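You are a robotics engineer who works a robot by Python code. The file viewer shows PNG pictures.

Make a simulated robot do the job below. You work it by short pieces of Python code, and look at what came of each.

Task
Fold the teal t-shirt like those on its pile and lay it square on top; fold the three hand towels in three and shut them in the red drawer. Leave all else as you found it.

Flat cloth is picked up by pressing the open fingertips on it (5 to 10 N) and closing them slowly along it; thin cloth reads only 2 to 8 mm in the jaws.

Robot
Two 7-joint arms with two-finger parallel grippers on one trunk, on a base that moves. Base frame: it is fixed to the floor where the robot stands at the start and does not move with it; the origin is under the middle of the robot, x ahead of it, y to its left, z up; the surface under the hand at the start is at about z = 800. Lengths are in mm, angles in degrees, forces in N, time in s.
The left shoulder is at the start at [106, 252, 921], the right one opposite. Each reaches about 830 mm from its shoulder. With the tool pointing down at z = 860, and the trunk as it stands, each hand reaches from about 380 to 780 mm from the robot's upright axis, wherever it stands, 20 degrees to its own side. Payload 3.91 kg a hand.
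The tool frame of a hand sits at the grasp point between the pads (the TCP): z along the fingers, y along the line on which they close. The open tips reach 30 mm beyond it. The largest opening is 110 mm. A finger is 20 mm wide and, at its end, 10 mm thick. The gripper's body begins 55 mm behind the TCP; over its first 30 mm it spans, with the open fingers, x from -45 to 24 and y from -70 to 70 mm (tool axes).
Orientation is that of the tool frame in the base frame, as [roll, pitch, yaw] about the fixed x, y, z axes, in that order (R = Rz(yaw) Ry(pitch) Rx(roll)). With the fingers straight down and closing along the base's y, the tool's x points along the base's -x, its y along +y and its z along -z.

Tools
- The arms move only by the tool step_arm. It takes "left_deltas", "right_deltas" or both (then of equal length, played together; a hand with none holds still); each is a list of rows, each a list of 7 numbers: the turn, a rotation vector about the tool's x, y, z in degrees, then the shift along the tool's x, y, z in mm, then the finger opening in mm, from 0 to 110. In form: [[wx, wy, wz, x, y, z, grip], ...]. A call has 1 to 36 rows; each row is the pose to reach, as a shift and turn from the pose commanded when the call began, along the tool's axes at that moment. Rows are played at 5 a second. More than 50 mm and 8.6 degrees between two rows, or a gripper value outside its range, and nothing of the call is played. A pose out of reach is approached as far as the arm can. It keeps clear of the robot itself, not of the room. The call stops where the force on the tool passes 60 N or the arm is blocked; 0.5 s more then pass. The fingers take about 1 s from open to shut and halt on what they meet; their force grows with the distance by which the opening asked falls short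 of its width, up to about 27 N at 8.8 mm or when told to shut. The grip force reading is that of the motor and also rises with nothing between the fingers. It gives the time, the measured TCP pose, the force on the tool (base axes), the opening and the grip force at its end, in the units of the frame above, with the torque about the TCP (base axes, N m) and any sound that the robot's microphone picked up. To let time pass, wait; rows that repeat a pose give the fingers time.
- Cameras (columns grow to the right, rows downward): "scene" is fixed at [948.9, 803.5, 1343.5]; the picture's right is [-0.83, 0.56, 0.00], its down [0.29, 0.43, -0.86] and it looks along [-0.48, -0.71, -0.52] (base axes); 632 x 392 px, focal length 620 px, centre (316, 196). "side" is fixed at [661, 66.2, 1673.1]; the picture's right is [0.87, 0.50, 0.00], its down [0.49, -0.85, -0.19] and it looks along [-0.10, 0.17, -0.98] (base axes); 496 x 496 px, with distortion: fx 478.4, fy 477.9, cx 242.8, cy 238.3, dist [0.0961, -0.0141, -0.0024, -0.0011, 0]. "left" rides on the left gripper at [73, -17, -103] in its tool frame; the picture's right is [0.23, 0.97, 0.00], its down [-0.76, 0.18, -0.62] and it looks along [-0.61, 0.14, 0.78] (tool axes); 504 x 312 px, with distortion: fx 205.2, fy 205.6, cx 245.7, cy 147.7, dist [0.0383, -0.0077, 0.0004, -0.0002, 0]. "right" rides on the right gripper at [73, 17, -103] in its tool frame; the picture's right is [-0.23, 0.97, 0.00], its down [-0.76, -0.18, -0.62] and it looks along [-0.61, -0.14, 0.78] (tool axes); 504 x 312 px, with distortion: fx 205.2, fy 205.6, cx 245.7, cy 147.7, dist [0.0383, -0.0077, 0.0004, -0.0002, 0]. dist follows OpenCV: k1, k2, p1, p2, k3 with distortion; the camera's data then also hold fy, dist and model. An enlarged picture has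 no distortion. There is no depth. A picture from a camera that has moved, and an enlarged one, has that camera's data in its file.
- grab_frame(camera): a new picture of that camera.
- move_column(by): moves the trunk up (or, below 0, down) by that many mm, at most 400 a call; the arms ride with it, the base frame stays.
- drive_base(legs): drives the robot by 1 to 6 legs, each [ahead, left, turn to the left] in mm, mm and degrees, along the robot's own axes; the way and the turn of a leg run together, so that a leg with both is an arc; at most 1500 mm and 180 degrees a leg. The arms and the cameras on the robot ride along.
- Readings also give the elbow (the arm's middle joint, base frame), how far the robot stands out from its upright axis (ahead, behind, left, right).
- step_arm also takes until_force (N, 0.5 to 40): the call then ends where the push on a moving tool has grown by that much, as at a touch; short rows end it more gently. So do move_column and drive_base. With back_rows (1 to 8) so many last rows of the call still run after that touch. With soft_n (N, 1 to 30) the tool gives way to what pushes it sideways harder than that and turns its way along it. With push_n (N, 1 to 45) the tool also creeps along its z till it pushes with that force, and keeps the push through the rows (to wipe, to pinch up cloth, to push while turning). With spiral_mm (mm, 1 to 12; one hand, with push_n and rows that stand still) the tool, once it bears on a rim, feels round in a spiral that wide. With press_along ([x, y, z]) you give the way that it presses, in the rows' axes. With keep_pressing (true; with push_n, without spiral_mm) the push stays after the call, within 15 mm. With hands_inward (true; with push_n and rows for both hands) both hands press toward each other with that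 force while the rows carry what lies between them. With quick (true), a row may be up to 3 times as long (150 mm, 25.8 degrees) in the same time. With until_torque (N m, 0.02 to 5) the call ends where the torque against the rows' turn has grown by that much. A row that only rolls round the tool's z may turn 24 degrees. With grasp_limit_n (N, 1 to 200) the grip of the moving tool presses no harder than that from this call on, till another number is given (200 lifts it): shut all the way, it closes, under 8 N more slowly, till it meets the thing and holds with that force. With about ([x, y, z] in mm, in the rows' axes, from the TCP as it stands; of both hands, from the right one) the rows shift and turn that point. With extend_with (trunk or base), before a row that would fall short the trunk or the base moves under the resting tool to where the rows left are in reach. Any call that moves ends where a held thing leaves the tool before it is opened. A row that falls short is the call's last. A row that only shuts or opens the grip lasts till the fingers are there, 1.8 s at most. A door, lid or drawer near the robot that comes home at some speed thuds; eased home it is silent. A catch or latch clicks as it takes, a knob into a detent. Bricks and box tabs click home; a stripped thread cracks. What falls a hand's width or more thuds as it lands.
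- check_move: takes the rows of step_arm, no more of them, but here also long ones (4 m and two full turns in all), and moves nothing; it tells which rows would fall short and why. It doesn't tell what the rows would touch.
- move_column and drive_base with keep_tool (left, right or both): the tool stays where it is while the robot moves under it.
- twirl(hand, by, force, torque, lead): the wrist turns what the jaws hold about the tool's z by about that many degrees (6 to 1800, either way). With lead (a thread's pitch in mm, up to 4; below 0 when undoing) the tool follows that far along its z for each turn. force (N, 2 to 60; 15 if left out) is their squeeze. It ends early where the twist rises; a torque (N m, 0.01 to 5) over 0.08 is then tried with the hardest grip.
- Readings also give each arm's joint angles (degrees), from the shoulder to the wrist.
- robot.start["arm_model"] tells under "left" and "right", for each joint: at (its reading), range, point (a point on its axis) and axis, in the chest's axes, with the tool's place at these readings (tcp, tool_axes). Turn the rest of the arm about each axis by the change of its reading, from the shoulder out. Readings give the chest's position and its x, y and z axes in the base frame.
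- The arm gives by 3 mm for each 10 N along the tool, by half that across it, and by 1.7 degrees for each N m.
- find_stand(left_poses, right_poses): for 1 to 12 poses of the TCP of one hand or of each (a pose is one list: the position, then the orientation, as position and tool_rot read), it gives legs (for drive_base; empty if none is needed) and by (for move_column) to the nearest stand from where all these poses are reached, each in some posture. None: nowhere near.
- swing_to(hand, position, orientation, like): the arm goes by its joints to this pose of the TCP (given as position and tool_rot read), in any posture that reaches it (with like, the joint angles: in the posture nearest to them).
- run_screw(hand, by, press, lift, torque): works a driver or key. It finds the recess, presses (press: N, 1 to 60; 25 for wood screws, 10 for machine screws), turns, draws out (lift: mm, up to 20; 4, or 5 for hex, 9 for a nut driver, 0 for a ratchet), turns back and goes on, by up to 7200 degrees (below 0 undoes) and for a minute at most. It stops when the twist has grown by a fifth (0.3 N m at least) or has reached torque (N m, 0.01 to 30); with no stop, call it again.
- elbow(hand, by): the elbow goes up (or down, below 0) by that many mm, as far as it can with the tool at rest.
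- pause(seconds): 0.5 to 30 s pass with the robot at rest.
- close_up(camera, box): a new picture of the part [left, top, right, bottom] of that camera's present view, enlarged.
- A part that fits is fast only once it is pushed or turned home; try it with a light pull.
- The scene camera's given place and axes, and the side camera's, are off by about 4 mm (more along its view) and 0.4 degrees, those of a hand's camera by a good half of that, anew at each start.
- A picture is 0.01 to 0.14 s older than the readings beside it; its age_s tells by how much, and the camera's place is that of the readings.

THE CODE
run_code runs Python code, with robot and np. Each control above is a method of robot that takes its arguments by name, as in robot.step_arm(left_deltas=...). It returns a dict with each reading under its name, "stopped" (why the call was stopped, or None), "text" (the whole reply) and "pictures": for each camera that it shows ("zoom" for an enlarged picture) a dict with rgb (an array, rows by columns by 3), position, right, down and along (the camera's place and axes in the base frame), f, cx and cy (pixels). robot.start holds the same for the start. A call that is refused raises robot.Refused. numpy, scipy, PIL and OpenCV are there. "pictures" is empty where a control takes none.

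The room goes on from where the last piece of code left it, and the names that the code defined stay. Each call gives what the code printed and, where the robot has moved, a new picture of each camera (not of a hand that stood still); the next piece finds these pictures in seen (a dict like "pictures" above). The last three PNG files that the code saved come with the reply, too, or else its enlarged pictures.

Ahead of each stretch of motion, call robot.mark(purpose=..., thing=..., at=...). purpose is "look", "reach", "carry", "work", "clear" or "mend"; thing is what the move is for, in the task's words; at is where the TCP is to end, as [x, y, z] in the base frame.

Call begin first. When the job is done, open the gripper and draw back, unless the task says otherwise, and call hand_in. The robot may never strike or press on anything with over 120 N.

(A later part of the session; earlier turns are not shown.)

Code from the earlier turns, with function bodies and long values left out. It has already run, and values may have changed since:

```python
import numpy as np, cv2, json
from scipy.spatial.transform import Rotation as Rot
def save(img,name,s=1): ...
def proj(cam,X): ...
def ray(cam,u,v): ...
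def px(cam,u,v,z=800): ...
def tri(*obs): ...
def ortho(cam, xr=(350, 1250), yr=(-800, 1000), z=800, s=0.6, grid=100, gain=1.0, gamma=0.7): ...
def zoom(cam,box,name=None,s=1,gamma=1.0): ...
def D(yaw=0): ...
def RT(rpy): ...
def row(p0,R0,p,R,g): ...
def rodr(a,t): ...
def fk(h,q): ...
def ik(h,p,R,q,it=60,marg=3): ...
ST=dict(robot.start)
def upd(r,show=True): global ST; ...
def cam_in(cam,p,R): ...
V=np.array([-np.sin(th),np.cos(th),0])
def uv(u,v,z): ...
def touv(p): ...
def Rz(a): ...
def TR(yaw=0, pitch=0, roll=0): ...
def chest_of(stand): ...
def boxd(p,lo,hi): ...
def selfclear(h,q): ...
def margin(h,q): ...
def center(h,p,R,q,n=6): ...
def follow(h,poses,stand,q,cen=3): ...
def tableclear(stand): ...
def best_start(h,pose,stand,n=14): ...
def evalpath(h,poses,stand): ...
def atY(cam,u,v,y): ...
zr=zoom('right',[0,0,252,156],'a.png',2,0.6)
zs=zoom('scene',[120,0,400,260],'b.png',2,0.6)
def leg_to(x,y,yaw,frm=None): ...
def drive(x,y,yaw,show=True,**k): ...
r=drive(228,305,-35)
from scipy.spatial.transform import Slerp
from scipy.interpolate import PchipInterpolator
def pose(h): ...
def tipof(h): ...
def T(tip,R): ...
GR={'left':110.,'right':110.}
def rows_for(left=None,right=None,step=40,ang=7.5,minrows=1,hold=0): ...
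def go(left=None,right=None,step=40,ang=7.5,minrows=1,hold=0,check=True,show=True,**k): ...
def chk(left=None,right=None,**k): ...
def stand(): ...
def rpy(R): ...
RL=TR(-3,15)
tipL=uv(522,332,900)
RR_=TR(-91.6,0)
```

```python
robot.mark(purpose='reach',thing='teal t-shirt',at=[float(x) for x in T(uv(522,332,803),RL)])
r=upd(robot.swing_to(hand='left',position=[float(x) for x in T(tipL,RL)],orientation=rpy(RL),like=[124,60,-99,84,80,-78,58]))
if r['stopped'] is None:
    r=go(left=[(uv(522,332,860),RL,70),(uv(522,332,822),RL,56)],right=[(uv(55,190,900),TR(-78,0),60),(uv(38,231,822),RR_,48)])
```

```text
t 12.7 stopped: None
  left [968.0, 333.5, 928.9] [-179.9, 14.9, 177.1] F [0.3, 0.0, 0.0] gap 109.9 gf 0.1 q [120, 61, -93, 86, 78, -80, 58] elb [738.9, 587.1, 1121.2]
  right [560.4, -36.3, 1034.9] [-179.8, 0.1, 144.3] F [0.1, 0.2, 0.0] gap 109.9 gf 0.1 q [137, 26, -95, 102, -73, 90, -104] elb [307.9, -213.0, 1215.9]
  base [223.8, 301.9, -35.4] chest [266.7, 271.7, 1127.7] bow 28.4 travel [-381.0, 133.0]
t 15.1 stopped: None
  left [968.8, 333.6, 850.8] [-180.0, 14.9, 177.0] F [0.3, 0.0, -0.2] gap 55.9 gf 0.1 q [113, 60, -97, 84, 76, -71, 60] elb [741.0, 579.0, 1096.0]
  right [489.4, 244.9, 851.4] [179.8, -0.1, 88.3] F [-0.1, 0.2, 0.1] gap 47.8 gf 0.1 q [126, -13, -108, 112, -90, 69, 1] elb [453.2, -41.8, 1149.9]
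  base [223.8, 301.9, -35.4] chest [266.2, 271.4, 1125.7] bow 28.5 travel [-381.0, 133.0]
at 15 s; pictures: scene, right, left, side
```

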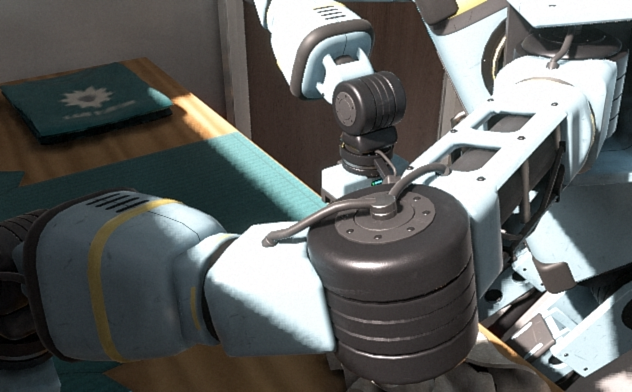

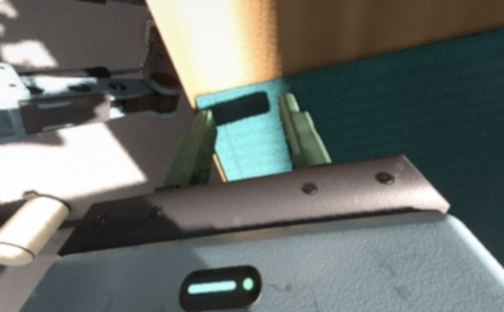

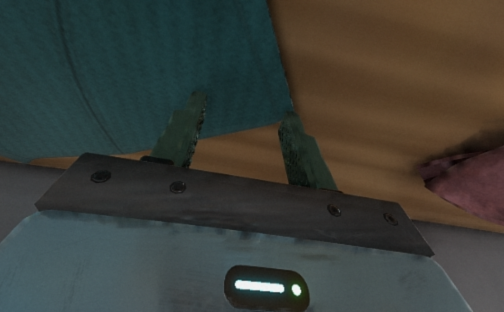

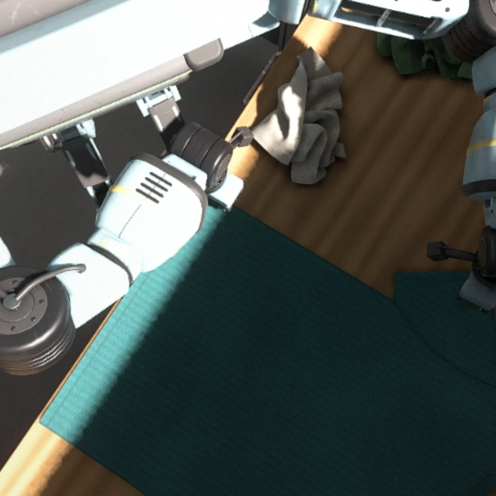

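```python
def footprint(h,img_cam,z=803,tip=None,R=None,gap=None,col=(255,0,0),im=None,s=2):
    if tip is None: tip=tipof(h)
    if R is None: R=pose(h)[1]
    if gap is None: gap=ST[h+'_finger_gap']
    if im is None:
        im=cv2.resize((255*(img_cam['rgb']/255.)**0.6).astype(np.uint8),None,fx=s,fy=s,interpolation=cv2.INTER_CUBIC)
    for sg in (-1,1):
        pts=np.array([np.array(tip)+R.apply([a,sg*(gap/2+b),0]) for a,b in ((-10,0),(10,0),(10,10),(-10,10))])
        if z is not None: pts[:,2]=z
        uvp=(proj(img_cam,pts)+0.5)*s
        cv2.polylines(im,[np.round(uvp).astype(np.int32)],True,col,1)
    return im
zl=zoom('left',[150,50,350,175]);zr=zoom('right',[150,50,350,175])
im=footprint('left',zl);im=footprint('left',zl,z=None,col=(255,255,0),im=im);save(im,'a.png')
im=footprint('right',zr);im=footprint('right',zr,z=None,col=(255,255,0),im=im);save(im,'b.png')
print(touv(px(seen['right'],196,97,803)),touv(px(seen['left'],291,113,803)),touv(px(seen['left'],283,122,803)))
```

```text
[  1.2 244.5] [530.4 372. ] [542.3 369.2]
at 15 s; pictures: a.png, b.png
```

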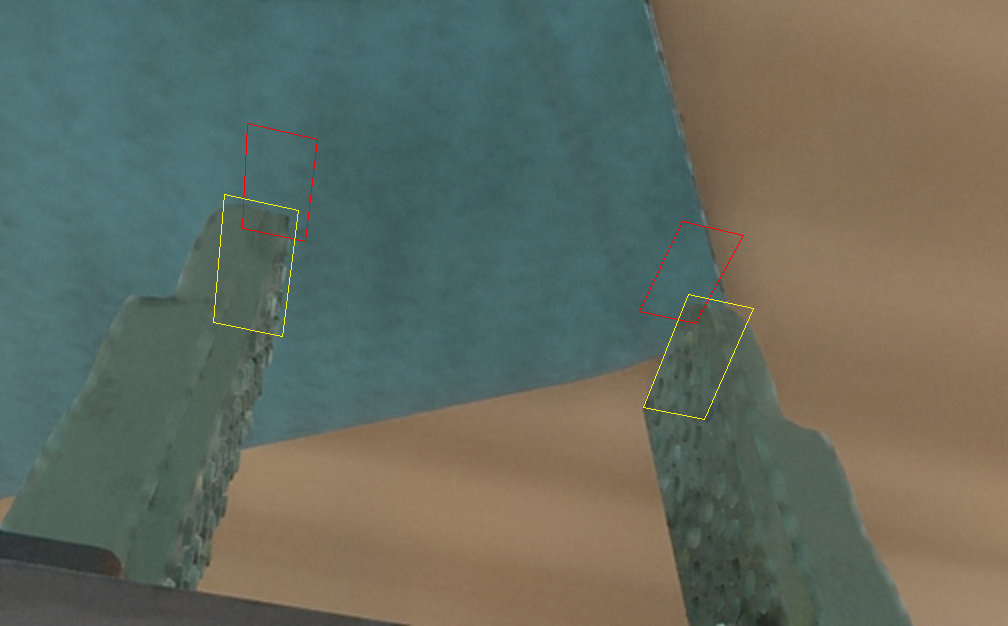

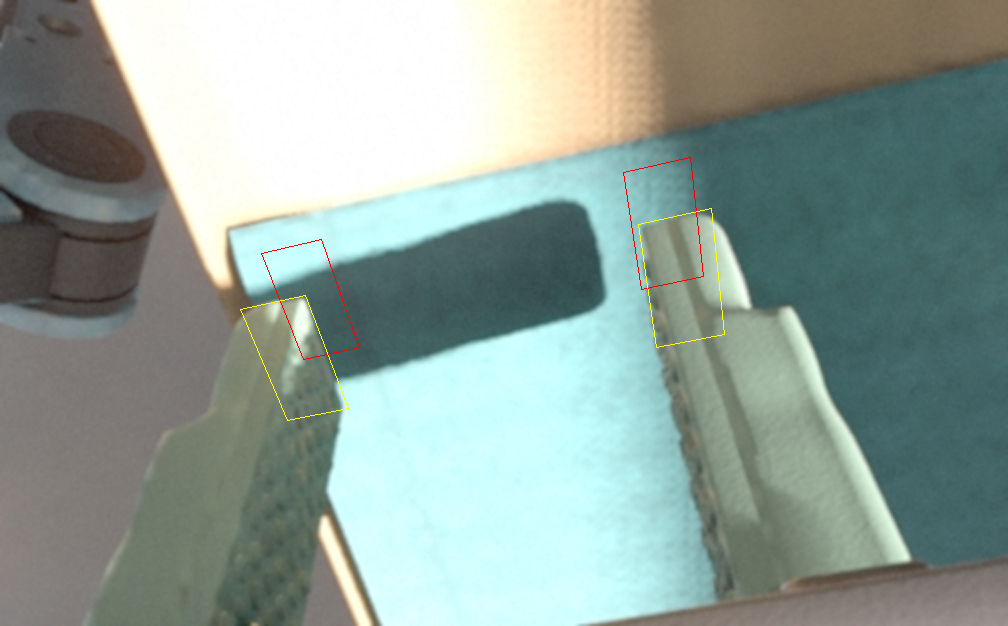

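```python
r=go(left=[(uv(529,327,810),RL,56)],right=[(uv(39,231,807),RR_,48)],step=10,show=False)
def still(h,n,g=None): return [[0,0,0,0,0,0,GR[h] if g is None else g]]*n
r=upd(robot.step_arm(left_deltas=still('left',5),right_deltas=still('right',5),push_n=7))
print(r['text'][:300]); print(tipof('left'),tipof('right'))
```

```text
t 17.3 stopped: None
  left [977.7, 327.4, 831.5] [179.9, 14.9, 177.1] F [-0.9, 1.1, 6.1] gap 55.9 gf 0.6 q [111, 57, -96, 79, 75, -69, 59] elb [745.0, 566.0, 1085.9]
  right [490.9, 245.8, 833.9] [-179.9, 0.3, 88.4] F [0.6, -0.3, 8.0] gap 48.1 gf 0.7 q [123, -14, -109, 110, -93, 70, 0] elb [455.0, -40.1, 1132.1]
  base [223.8, 301.9, -35.4] chest [265.7, 271.7, 1126.3] bow 28.5 travel [-381.0, 133.0]
time_s: 17.3
left_position: [977.7, 327.4, 831.5]
left_tool_rot: [179.9, 14.9, 177.1]
left_wrist_force: [-0.9, 1.1, 6.1]
left_mean force: [-0.24, 0.13, 2.91]
left_moment: [0.1, 0.13, 0.01]
left_finger_gap: 55.9
left_grip_force: 0.6
left_joint angles: [111.0, 57.4, -96.5, 79.3, 75.3, -68.6, 58.6]
lef
[985.4 327.1 802.5] [490.8 245.6 803.9]
at 17 s; pictures: scene, right, left, side
```

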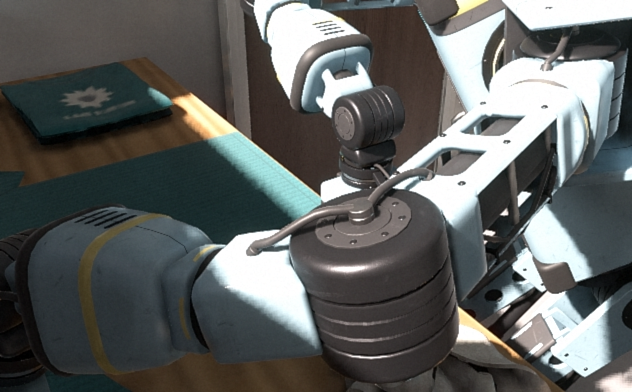

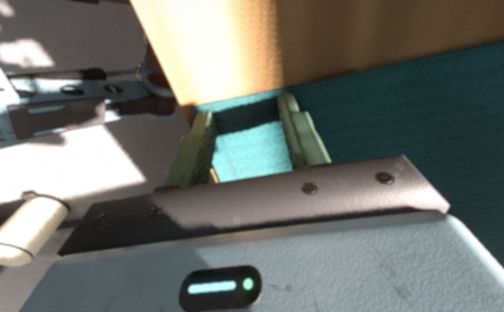

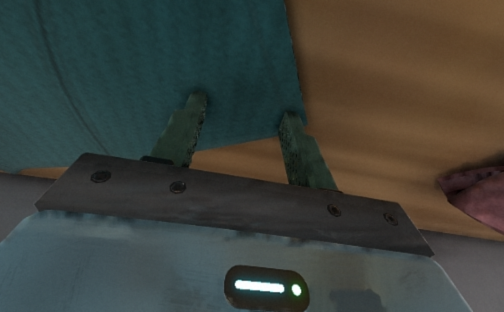

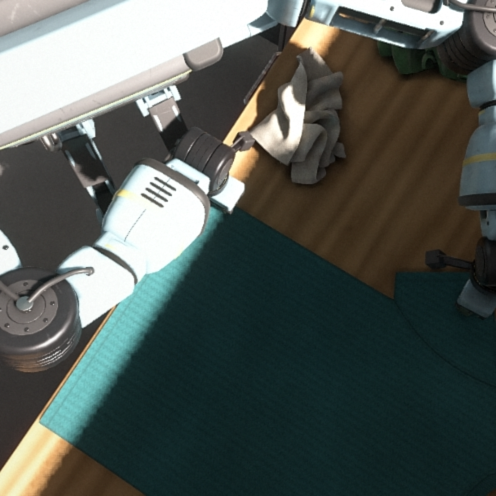

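```python
def close_rows(h,side,n=9,frac=0.9,pre=0,post=2):
    g0=GR[h]; rows=[[0,0,0,0,0,0,g0]]*pre
    for i in range(1,n+1):
        g=g0*(1-i/n); rows=rows+[[0,0,0,0,float(side*frac*(g0-g)/2),0,float(g)]]
    return rows+[rows[-1]]*post
r=upd(robot.step_arm(left_deltas=close_rows('left',-1),right_deltas=close_rows('right',+1),push_n=7))
GR['left']=GR['right']=0.
zl=zoom('left',[150,50,350,175],'a.png',2,0.6);zr=zoom('right',[150,50,350,175],'b.png',2,0.6)
```

```text
t 19.7 stopped: None
  left [977.2, 302.6, 831.5] [179.9, 15.4, 177.1] F [-0.3, 2.0, 7.1] gap 3.2 gf 24.0 q [111, 54, -96, 78, 74, -69, 61] elb [750.0, 547.1, 1084.0]
  right [511.1, 245.8, 833.9] [-179.8, 0.4, 88.6] F [-1.9, 0.0, 7.1] gap 6.2 gf 3.4 q [123, -14, -109, 106, -91, 70, -4] elb [455.8, -37.0, 1130.0]
  base [223.8, 301.9, -35.4] chest [265.5, 271.9, 1126.2] bow 28.5 travel [-381.0, 133.0]
at 20 s; pictures: scene, right, left, side, a.png, b.png
```

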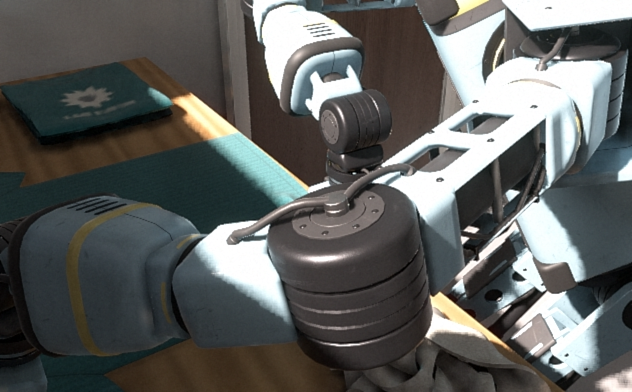

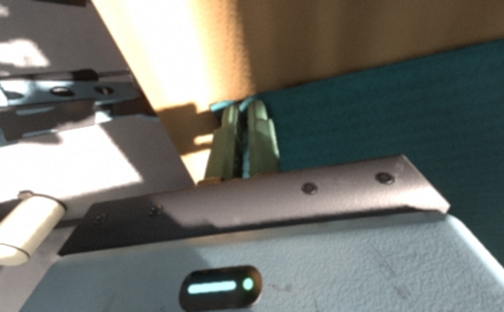

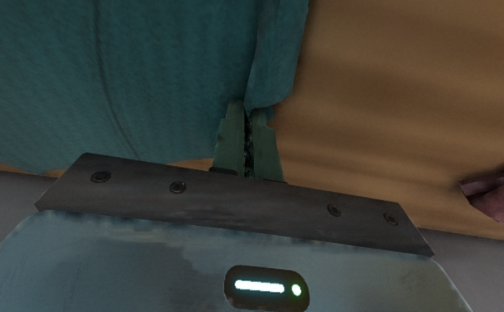

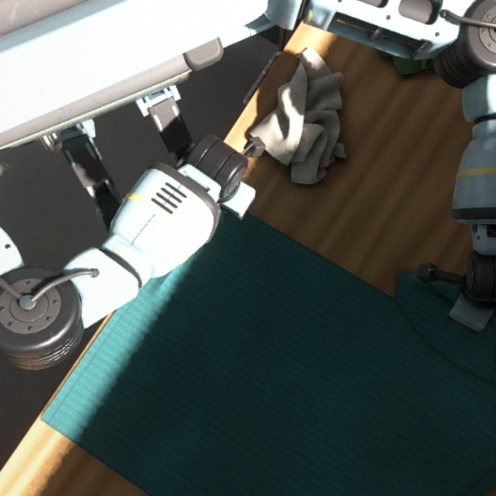

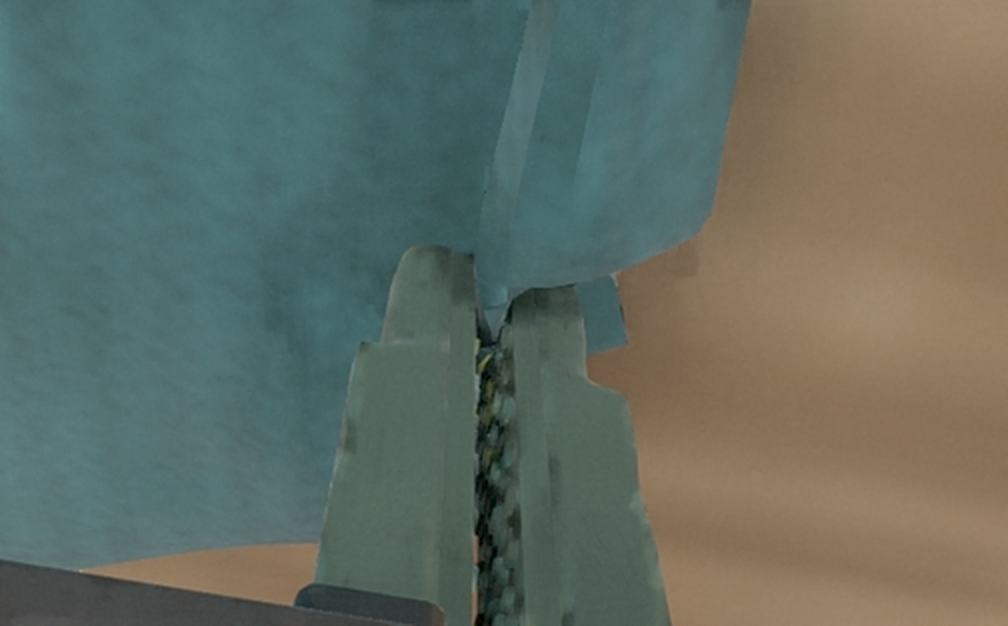

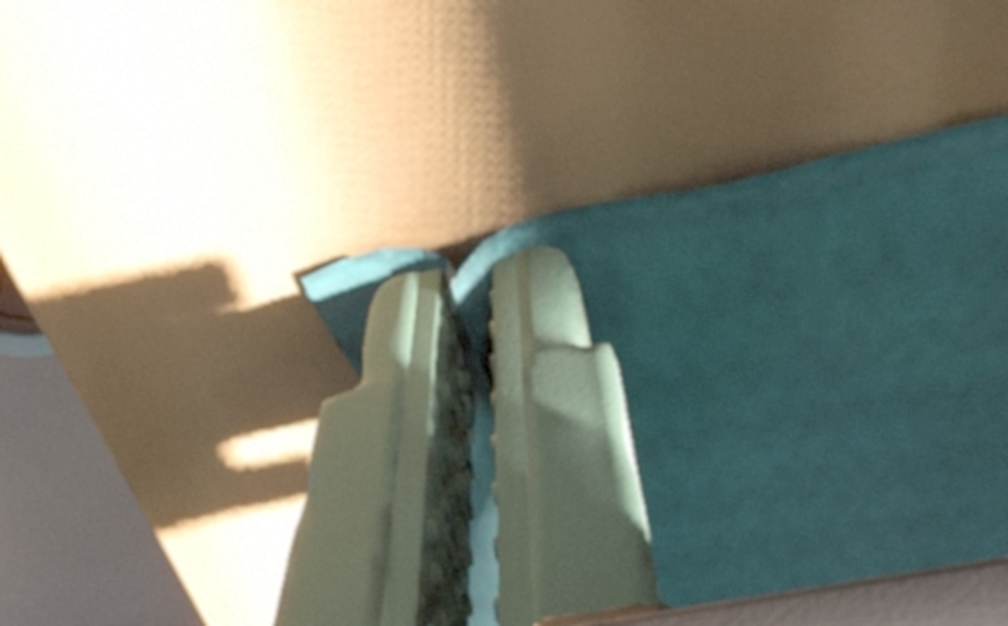

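```python
print(touv(tipof('left')),touv(tipof('right')))
robot.mark(purpose='work',thing='teal t-shirt',at=[float(x) for x in uv(531,-22,840)])
r=go(left=[(uv(531,296,825),RL,0),(uv(531,262,895),RL,0),(uv(531,200,938),TR(-3,18),0)],
     right=[(uv(60,229,815),RR_,0),(uv(60,218,840),RR_,0),(uv(60,200,855),TR(-91.6,-10),0)],step=25)
```

```text
[532.  301.7] [ 59.5 231.9]
t 21.8 stopped: None
  left [971.9, 200.7, 963.2] [180.0, 18.1, 176.8] F [0.3, 0.2, -0.6] gap 3.2 gf 24.5 q [122, 41, -91, 72, 76, -84, 63] elb [760.1, 472.1, 1132.9]
  right [511.4, 207.2, 881.4] [179.8, -10.4, 88.4] F [0.5, 0.4, 0.2] gap 3.7 gf 27.0 q [123, 0, -103, 115, -89, 66, -10] elb [421.9, -114.0, 1140.0]
  base [223.8, 301.9, -35.4] chest [266.4, 271.8, 1127.6] bow 28.4 travel [-381.0, 133.0]
at 22 s; pictures: scene, right, left, side
```

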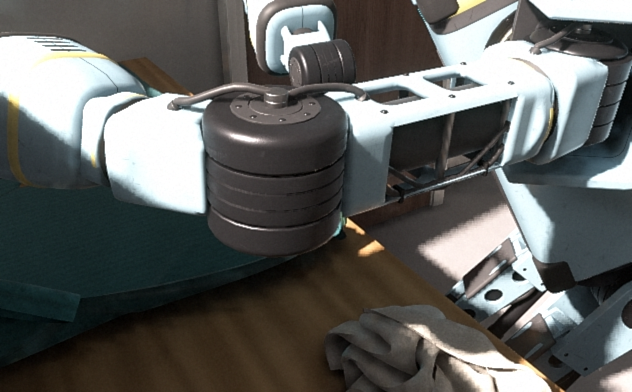

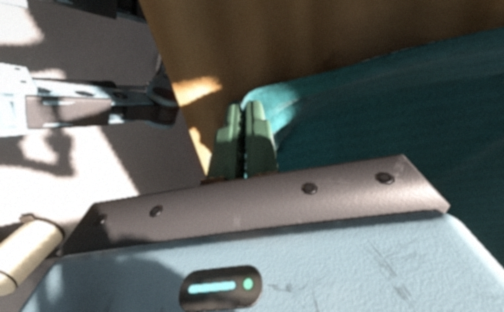

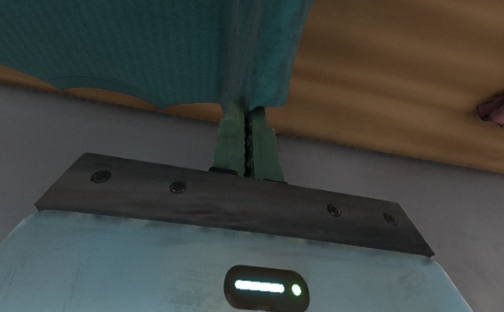

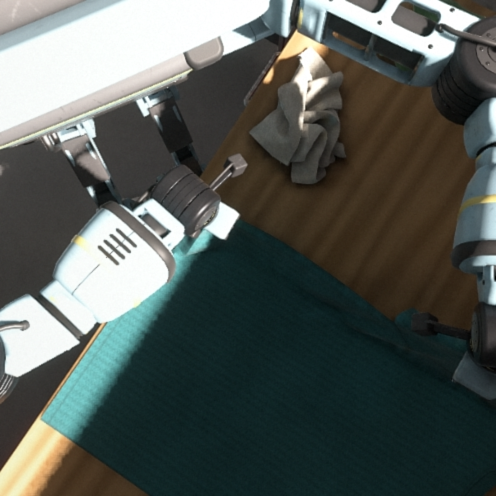

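```python
b=np.array(stand()); t=b[:2]-120*V[:2]
r=drive(t[0],t[1],b[2])
print(touv(tipof('left')),touv(tipof('right')))
r=go(left=[(uv(531,25,895),TR(-3,24,0),0),(uv(531,-18,830),TR(-3,30,8),0)],
     right=[(uv(60,66,840),TR(-91.6,-28),0),(uv(60,60,822),TR(-91.6,-45),0)],step=25)
save(ortho(robot.grab_frame(camera='side')['pictures']['side'],xr=(400,1200),yr=(-400,500),s=1,gamma=0.5),'a.png')
```

```text
t 24.6 stopped: None
  left [967.9, 80.4, 962.7] [-180.0, 18.0, 176.7] F [-0.3, 0.0, 0.0] gap 3.2 gf 23.8 q [122, 41, -91, 72, 76, -84, 63] elb [756.0, 352.0, 1133.0]
  right [507.6, 86.7, 881.4] [179.8, -10.3, 88.3] F [0.2, 0.2, 0.0] gap 3.7 gf 26.9 q [123, 0, -103, 115, -89, 66, -10] elb [418.0, -233.9, 1139.9]
  base [222.8, 178.5, -35.4] chest [262.4, 150.8, 1127.8] bow 28.4 travel [-382.0, 132.0]
[530.2  79.2] [60.7 78.3]
t 26.7 stopped: None
  left [959.7, -20.8, 855.8] [172.1, 30.3, 177.0] F [0.1, -0.1, 0.1] gap 3.2 gf 24.1 q [112, 20, -99, 55, 60, -76, 77] elb [734.1, 231.2, 1080.9]
  right [506.4, 52.7, 843.1] [179.9, -45.1, 88.5] F [0.1, 0.5, 0.7] gap 3.7 gf 26.7 q [102, 23, -98, 114, -81, 46, -44] elb [318.0, -325.1, 1023.7]
  base [222.7, 178.3, -35.4] chest [262.2, 151.4, 1128.8] bow 28.3 travel [-382.0, 132.0]
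at 27 s; pictures: scene, right, left, side, a.png
```

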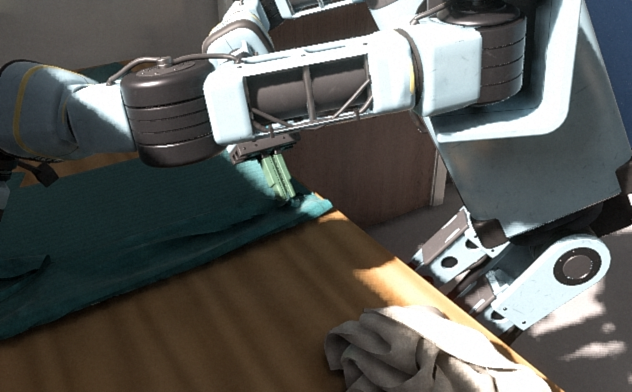

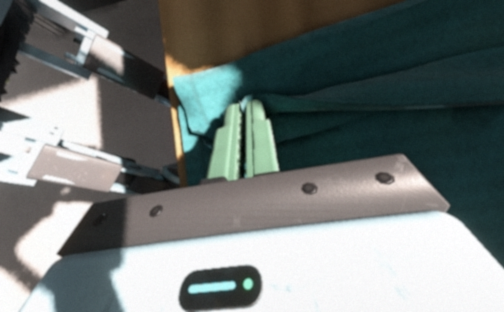

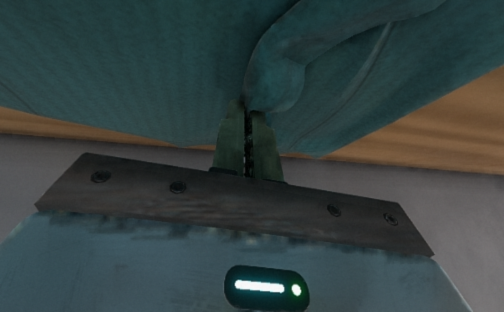

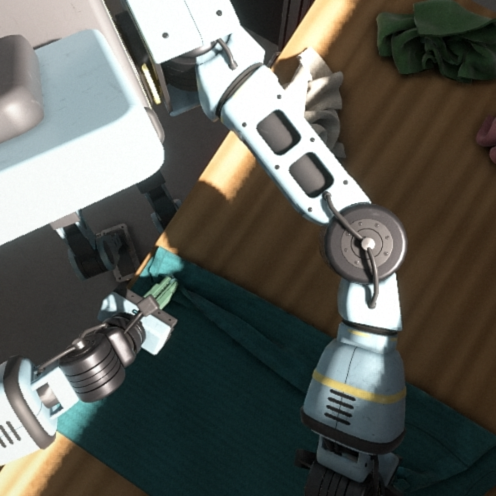

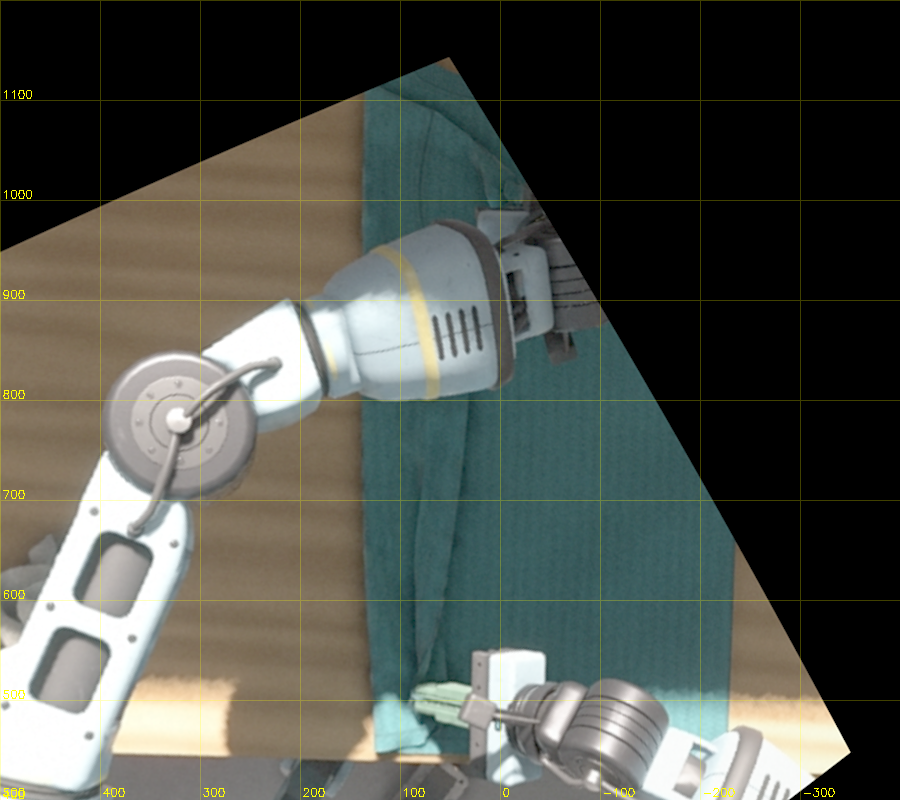

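```python
r=go(left=[(uv(531,-26,817),TR(-3,30,8),0)],right=[(uv(57,66,817),TR(-91.6,-50),0)],step=10,show=False)
robot.mark(purpose='clear',thing='teal t-shirt',at=[float(x) for x in uv(500,-40,930)])
r=go(left=[(uv(531,-34,820),TR(-3,30,8),40),(uv(525,-50,835),TR(-3,30,8),55),(uv(505,-60,905),TR(-3,25,0),56)],
     right=[(uv(50,64,818),TR(-91.6,-50),36),(uv(50,40,835),TR(-91.6,-50),48),(uv(60,-10,905),TR(-85,-30),48)],step=12,ang=6)
save(ortho(robot.grab_frame(camera='side')['pictures']['side'],xr=(400,1200),yr=(-400,500),s=1,gamma=0.5),'a.png')
zoom('scene',[0,150,350,392],'b.png',1.6,0.5);
```

```text
t 30.5 stopped: None
  left [935.0, -58.6, 931.9] [179.9, 25.3, 177.1] F [0.2, 0.0, -0.4] gap 55.4 gf 0.1 q [118, 20, -93, 58, 67, -80, 73] elb [735.9, 229.9, 1116.2]
  right [505.4, -11.2, 929.7] [-179.9, -30.3, 95.2] F [-0.2, 0.5, -0.2] gap 48.5 gf 0.1 q [117, 26, -93, 117, -72, 64, -45] elb [317.0, -342.0, 1111.0]
  base [222.7, 178.3, -35.4] chest [262.3, 151.0, 1127.9] bow 28.4 travel [-382.0, 132.0]
at 30 s; pictures: scene, right, left, side, a.png, b.png
```

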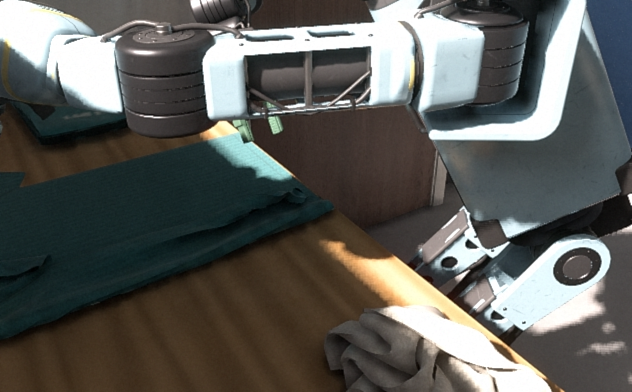

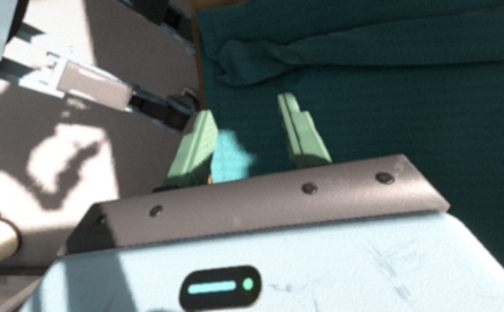

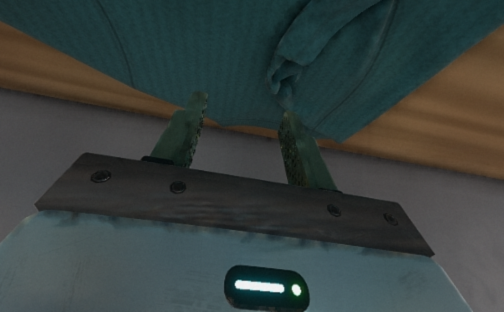

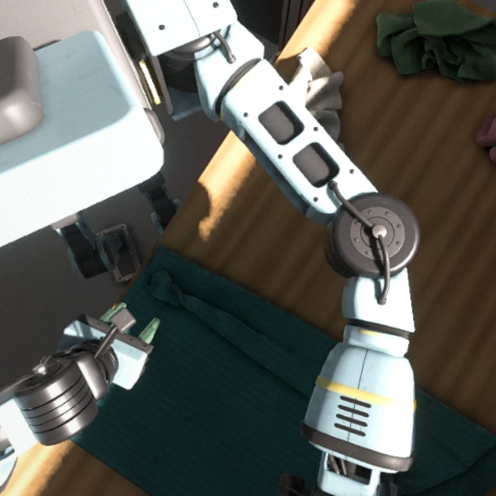

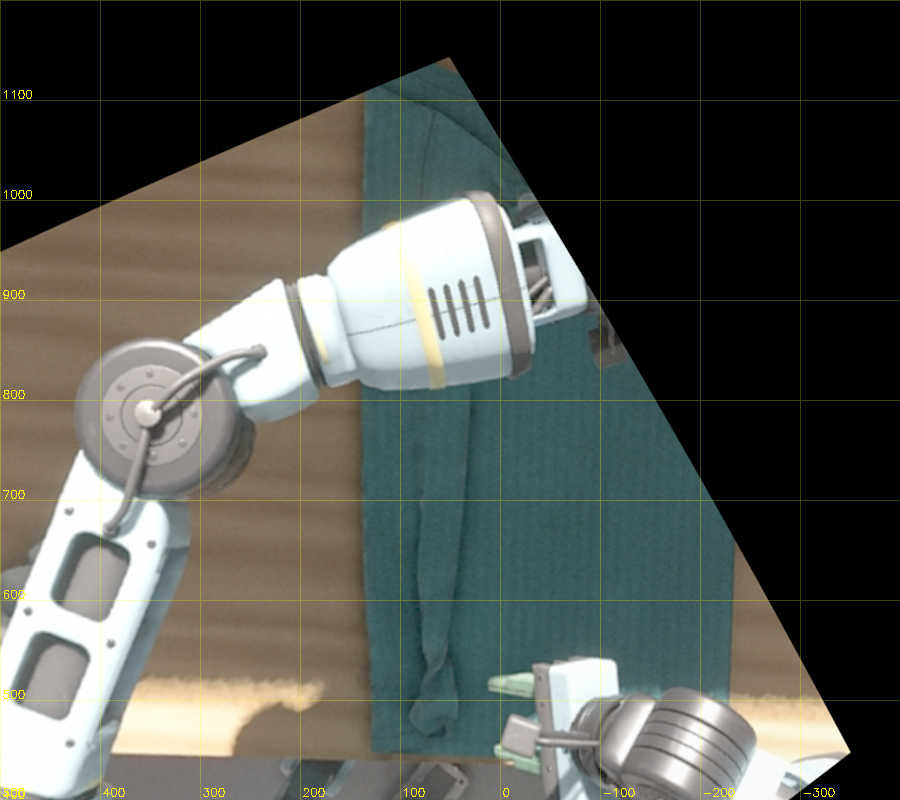

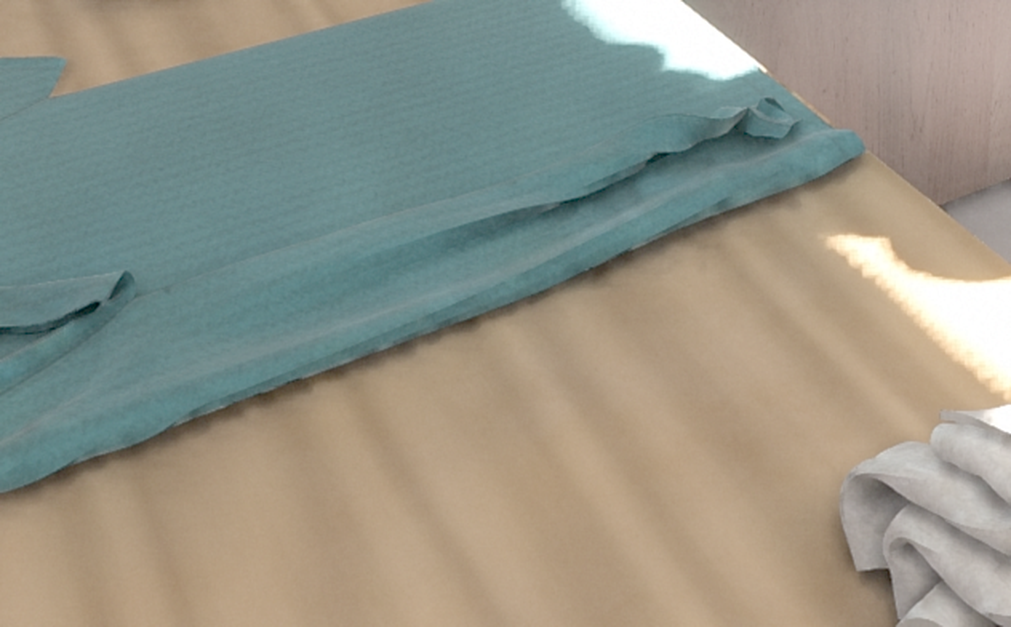

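```python
zr=zoom('right',[170,0,400,140],'a.png',2,0.5);zl=zoom('left',[200,0,440,150],'b.png',2,0.5);zs=zoom('side',[135,235,255,355],'c.png',2,0.45)
```

```text
at 30 s; pictures: a.png, b.png, c.png
```

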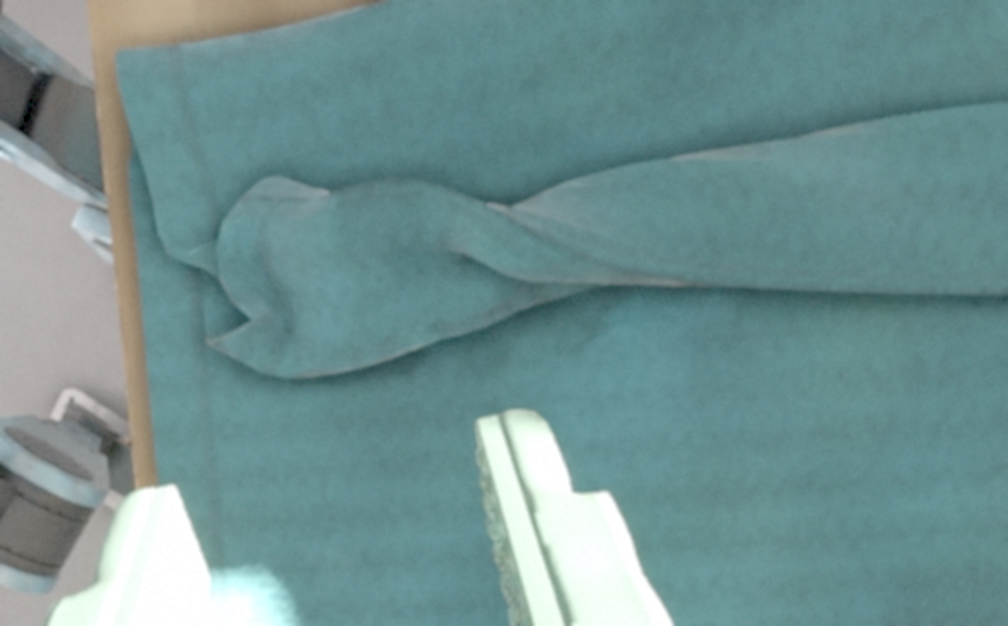

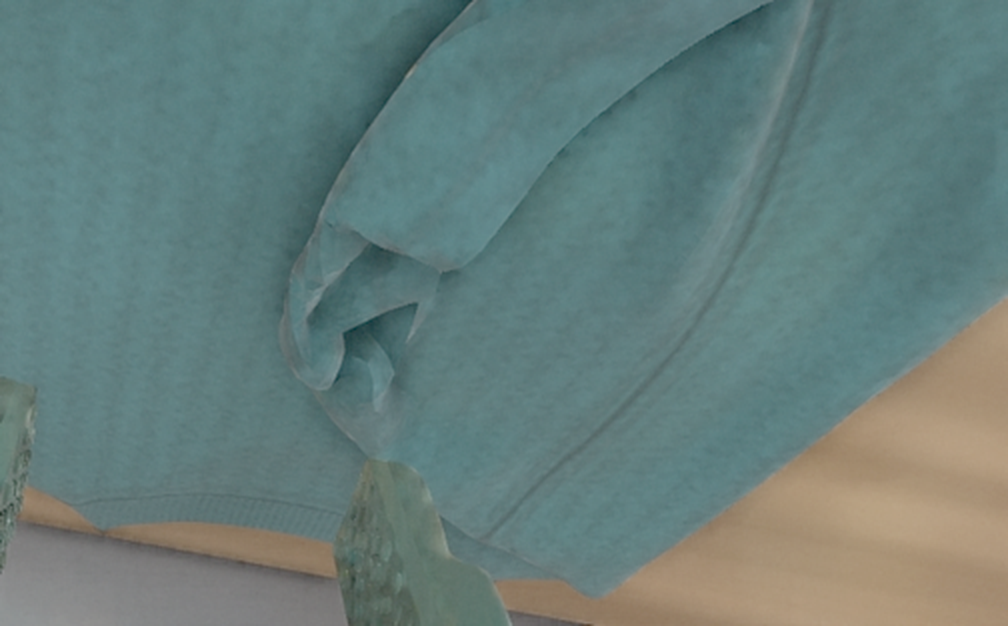

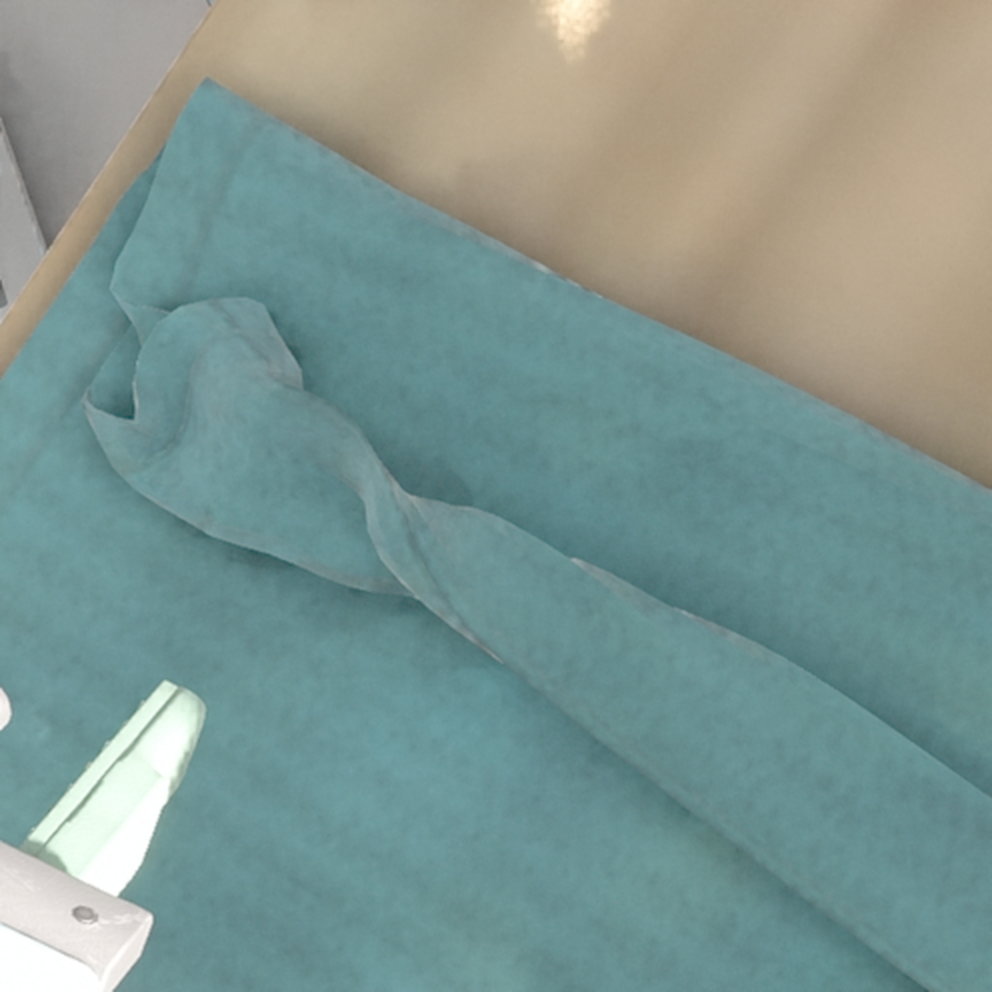

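```python
def tu(*o):
    X,e=tri(*o); return touv(X).tolist(),float(X[2]),e
print('corner tip',tu((zr,208/2,343/2),(zs,85/2,402/2)))
print('bump',tu((zr,275/2,178/2),(zs,245/2,298/2)))
print('cross',tu((zr,505/2,205/2),(zs,410/2,497/2)))
print('fold corner',tu((zr,118/2,50/2),(zs,207/2,78/2)))
print('pleat edge',tu((zr,600/2,285/2),(zs,420/2,598/2)))
for n,u,v in [('cuff edge a',445,270),('cuff edge b',550,160),('cuff edge c',765,3),('fold a',285,310),('fold b',340,180),('fold c',470,3),('lump',385,400),('lump far',375,455),('shoulder corner',597,597),('collar L',440,520),('collar R',103,528)]:
    print(n,touv(px(zl,u/2,v/2,806)),touv(px(zl,u/2,v/2,815)))
zs2=zoom('scene',[0,235,80,310],'a.png',1.6,0.45)
save(ortho(seen['left'],xr=(750,1200),yr=(-400,250),z=806,s=1.5,grid=50,gamma=0.5),'b.png')
```

```text
corner tip ([16.6, 38.1], 799.2, [0.9, 0.9])
bump ([38.2, 75.5], 808.1, [1.4, 1.4])
cross ([94.8, 57.4], 826.0, [1.3, 1.3])
fold corner ([1.2, 112.5], 804.6, [0.5, 0.5])
pleat edge ([111.7, 37.7], 838.3, [4.9, 4.9])
cuff edge a [533.4   1.6] [526.2  -2. ]
cuff edge b [498.7  10.9] [493.2   6.9]
cuff edge c [459.6  32.1] [455.9  27. ]
fold a [557.9 -34.6] [549.5 -36.6]
fold b [515.5 -33.1] [509.2 -35.1]
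fold c [472.5 -21.2] [468.2 -23.8]
lump [584.8   5.4] [575.1   1.6]
lump far [611.8  12.4] [600.8   8.3]
shoulder corner [674.2 134.7] [660.3 124.7]
collar L [641.4  49.4] [629.   43.6]
collar R [690.2 -74.4] [675.5 -74.4]
at 30 s; pictures: a.png, b.png
```

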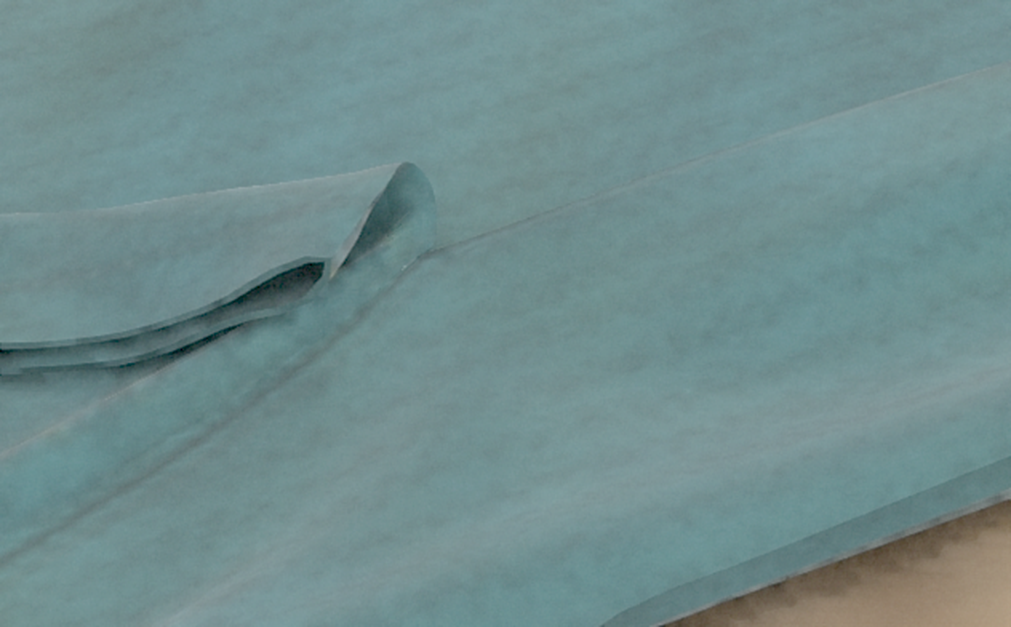

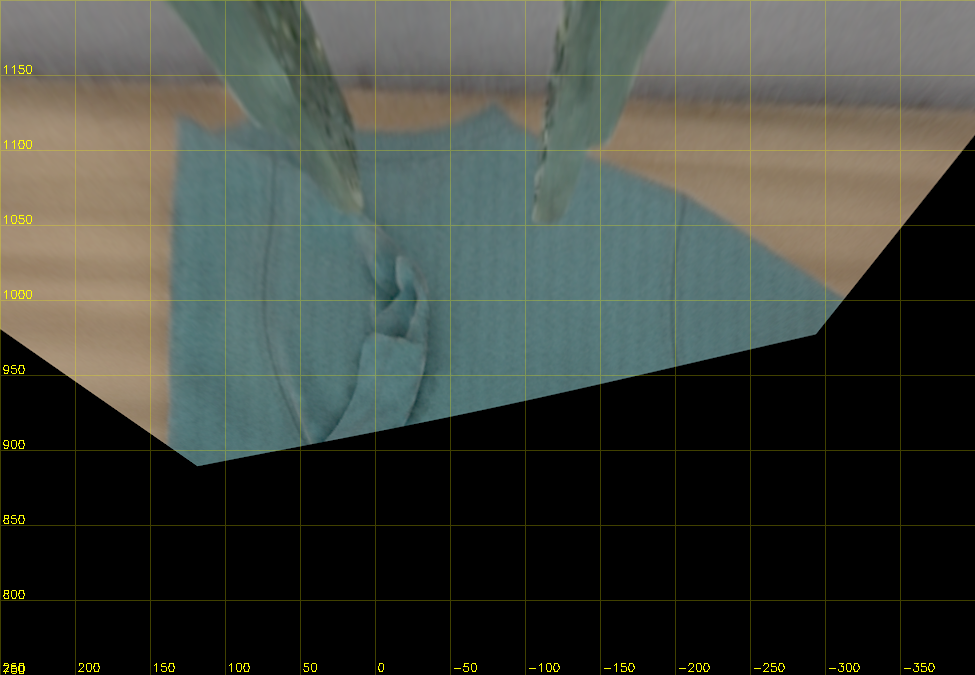

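```python
robot.mark(purpose='work',thing='teal t-shirt',at=[float(x) for x in uv(505,-95,840)])
RLb=TR(-3,28); RRb=TR(-91.6,0)
r=go(left=[(uv(505,25,860),RLb,10),(uv(505,40,813),RLb,0)],right=[(uv(85,80,860),RRb,80),(uv(85,92,812),RRb,84)],step=30,show=False)
r=go(left=[(uv(510,-92,812),TR(-8,32),0)],right=[(uv(80,-22,811),RRb,84)],step=14)
r=go(left=[(uv(495,-100,900),TR(-8,30),30)],right=[(uv(80,-50,900),TR(-80,-10),60)],step=35,show=False)
zr=zoom('right',[130,0,400,170],'a.png',2,0.5);zl=zoom('left',[170,0,440,170],'b.png',2,0.5);zs=zoom('scene',[0,150,350,392],'c.png',1.6,0.5)
```

```text
t 34.8 stopped: None
  left [935.3, -88.8, 837.2] [-179.9, 31.6, 171.8] F [0.3, 0.1, -0.1] gap 0.0 gf 21.2 q [109, 14, -96, 51, 57, -66, 74] elb [718.8, 202.9, 1064.3]
  right [524.2, -9.7, 840.8] [179.9, 0.0, 88.6] F [0.1, 0.3, 0.0] gap 82.6 gf 0.0 q [126, 6, -113, 112, -91, 67, -19] elb [396.8, -263.9, 1151.9]
  base [222.7, 178.3, -35.4] chest [262.3, 151.5, 1128.3] bow 28.3 travel [-382.0, 132.0]
at 36 s; pictures: scene, right, left, side, a.png, b.png, c.png
```

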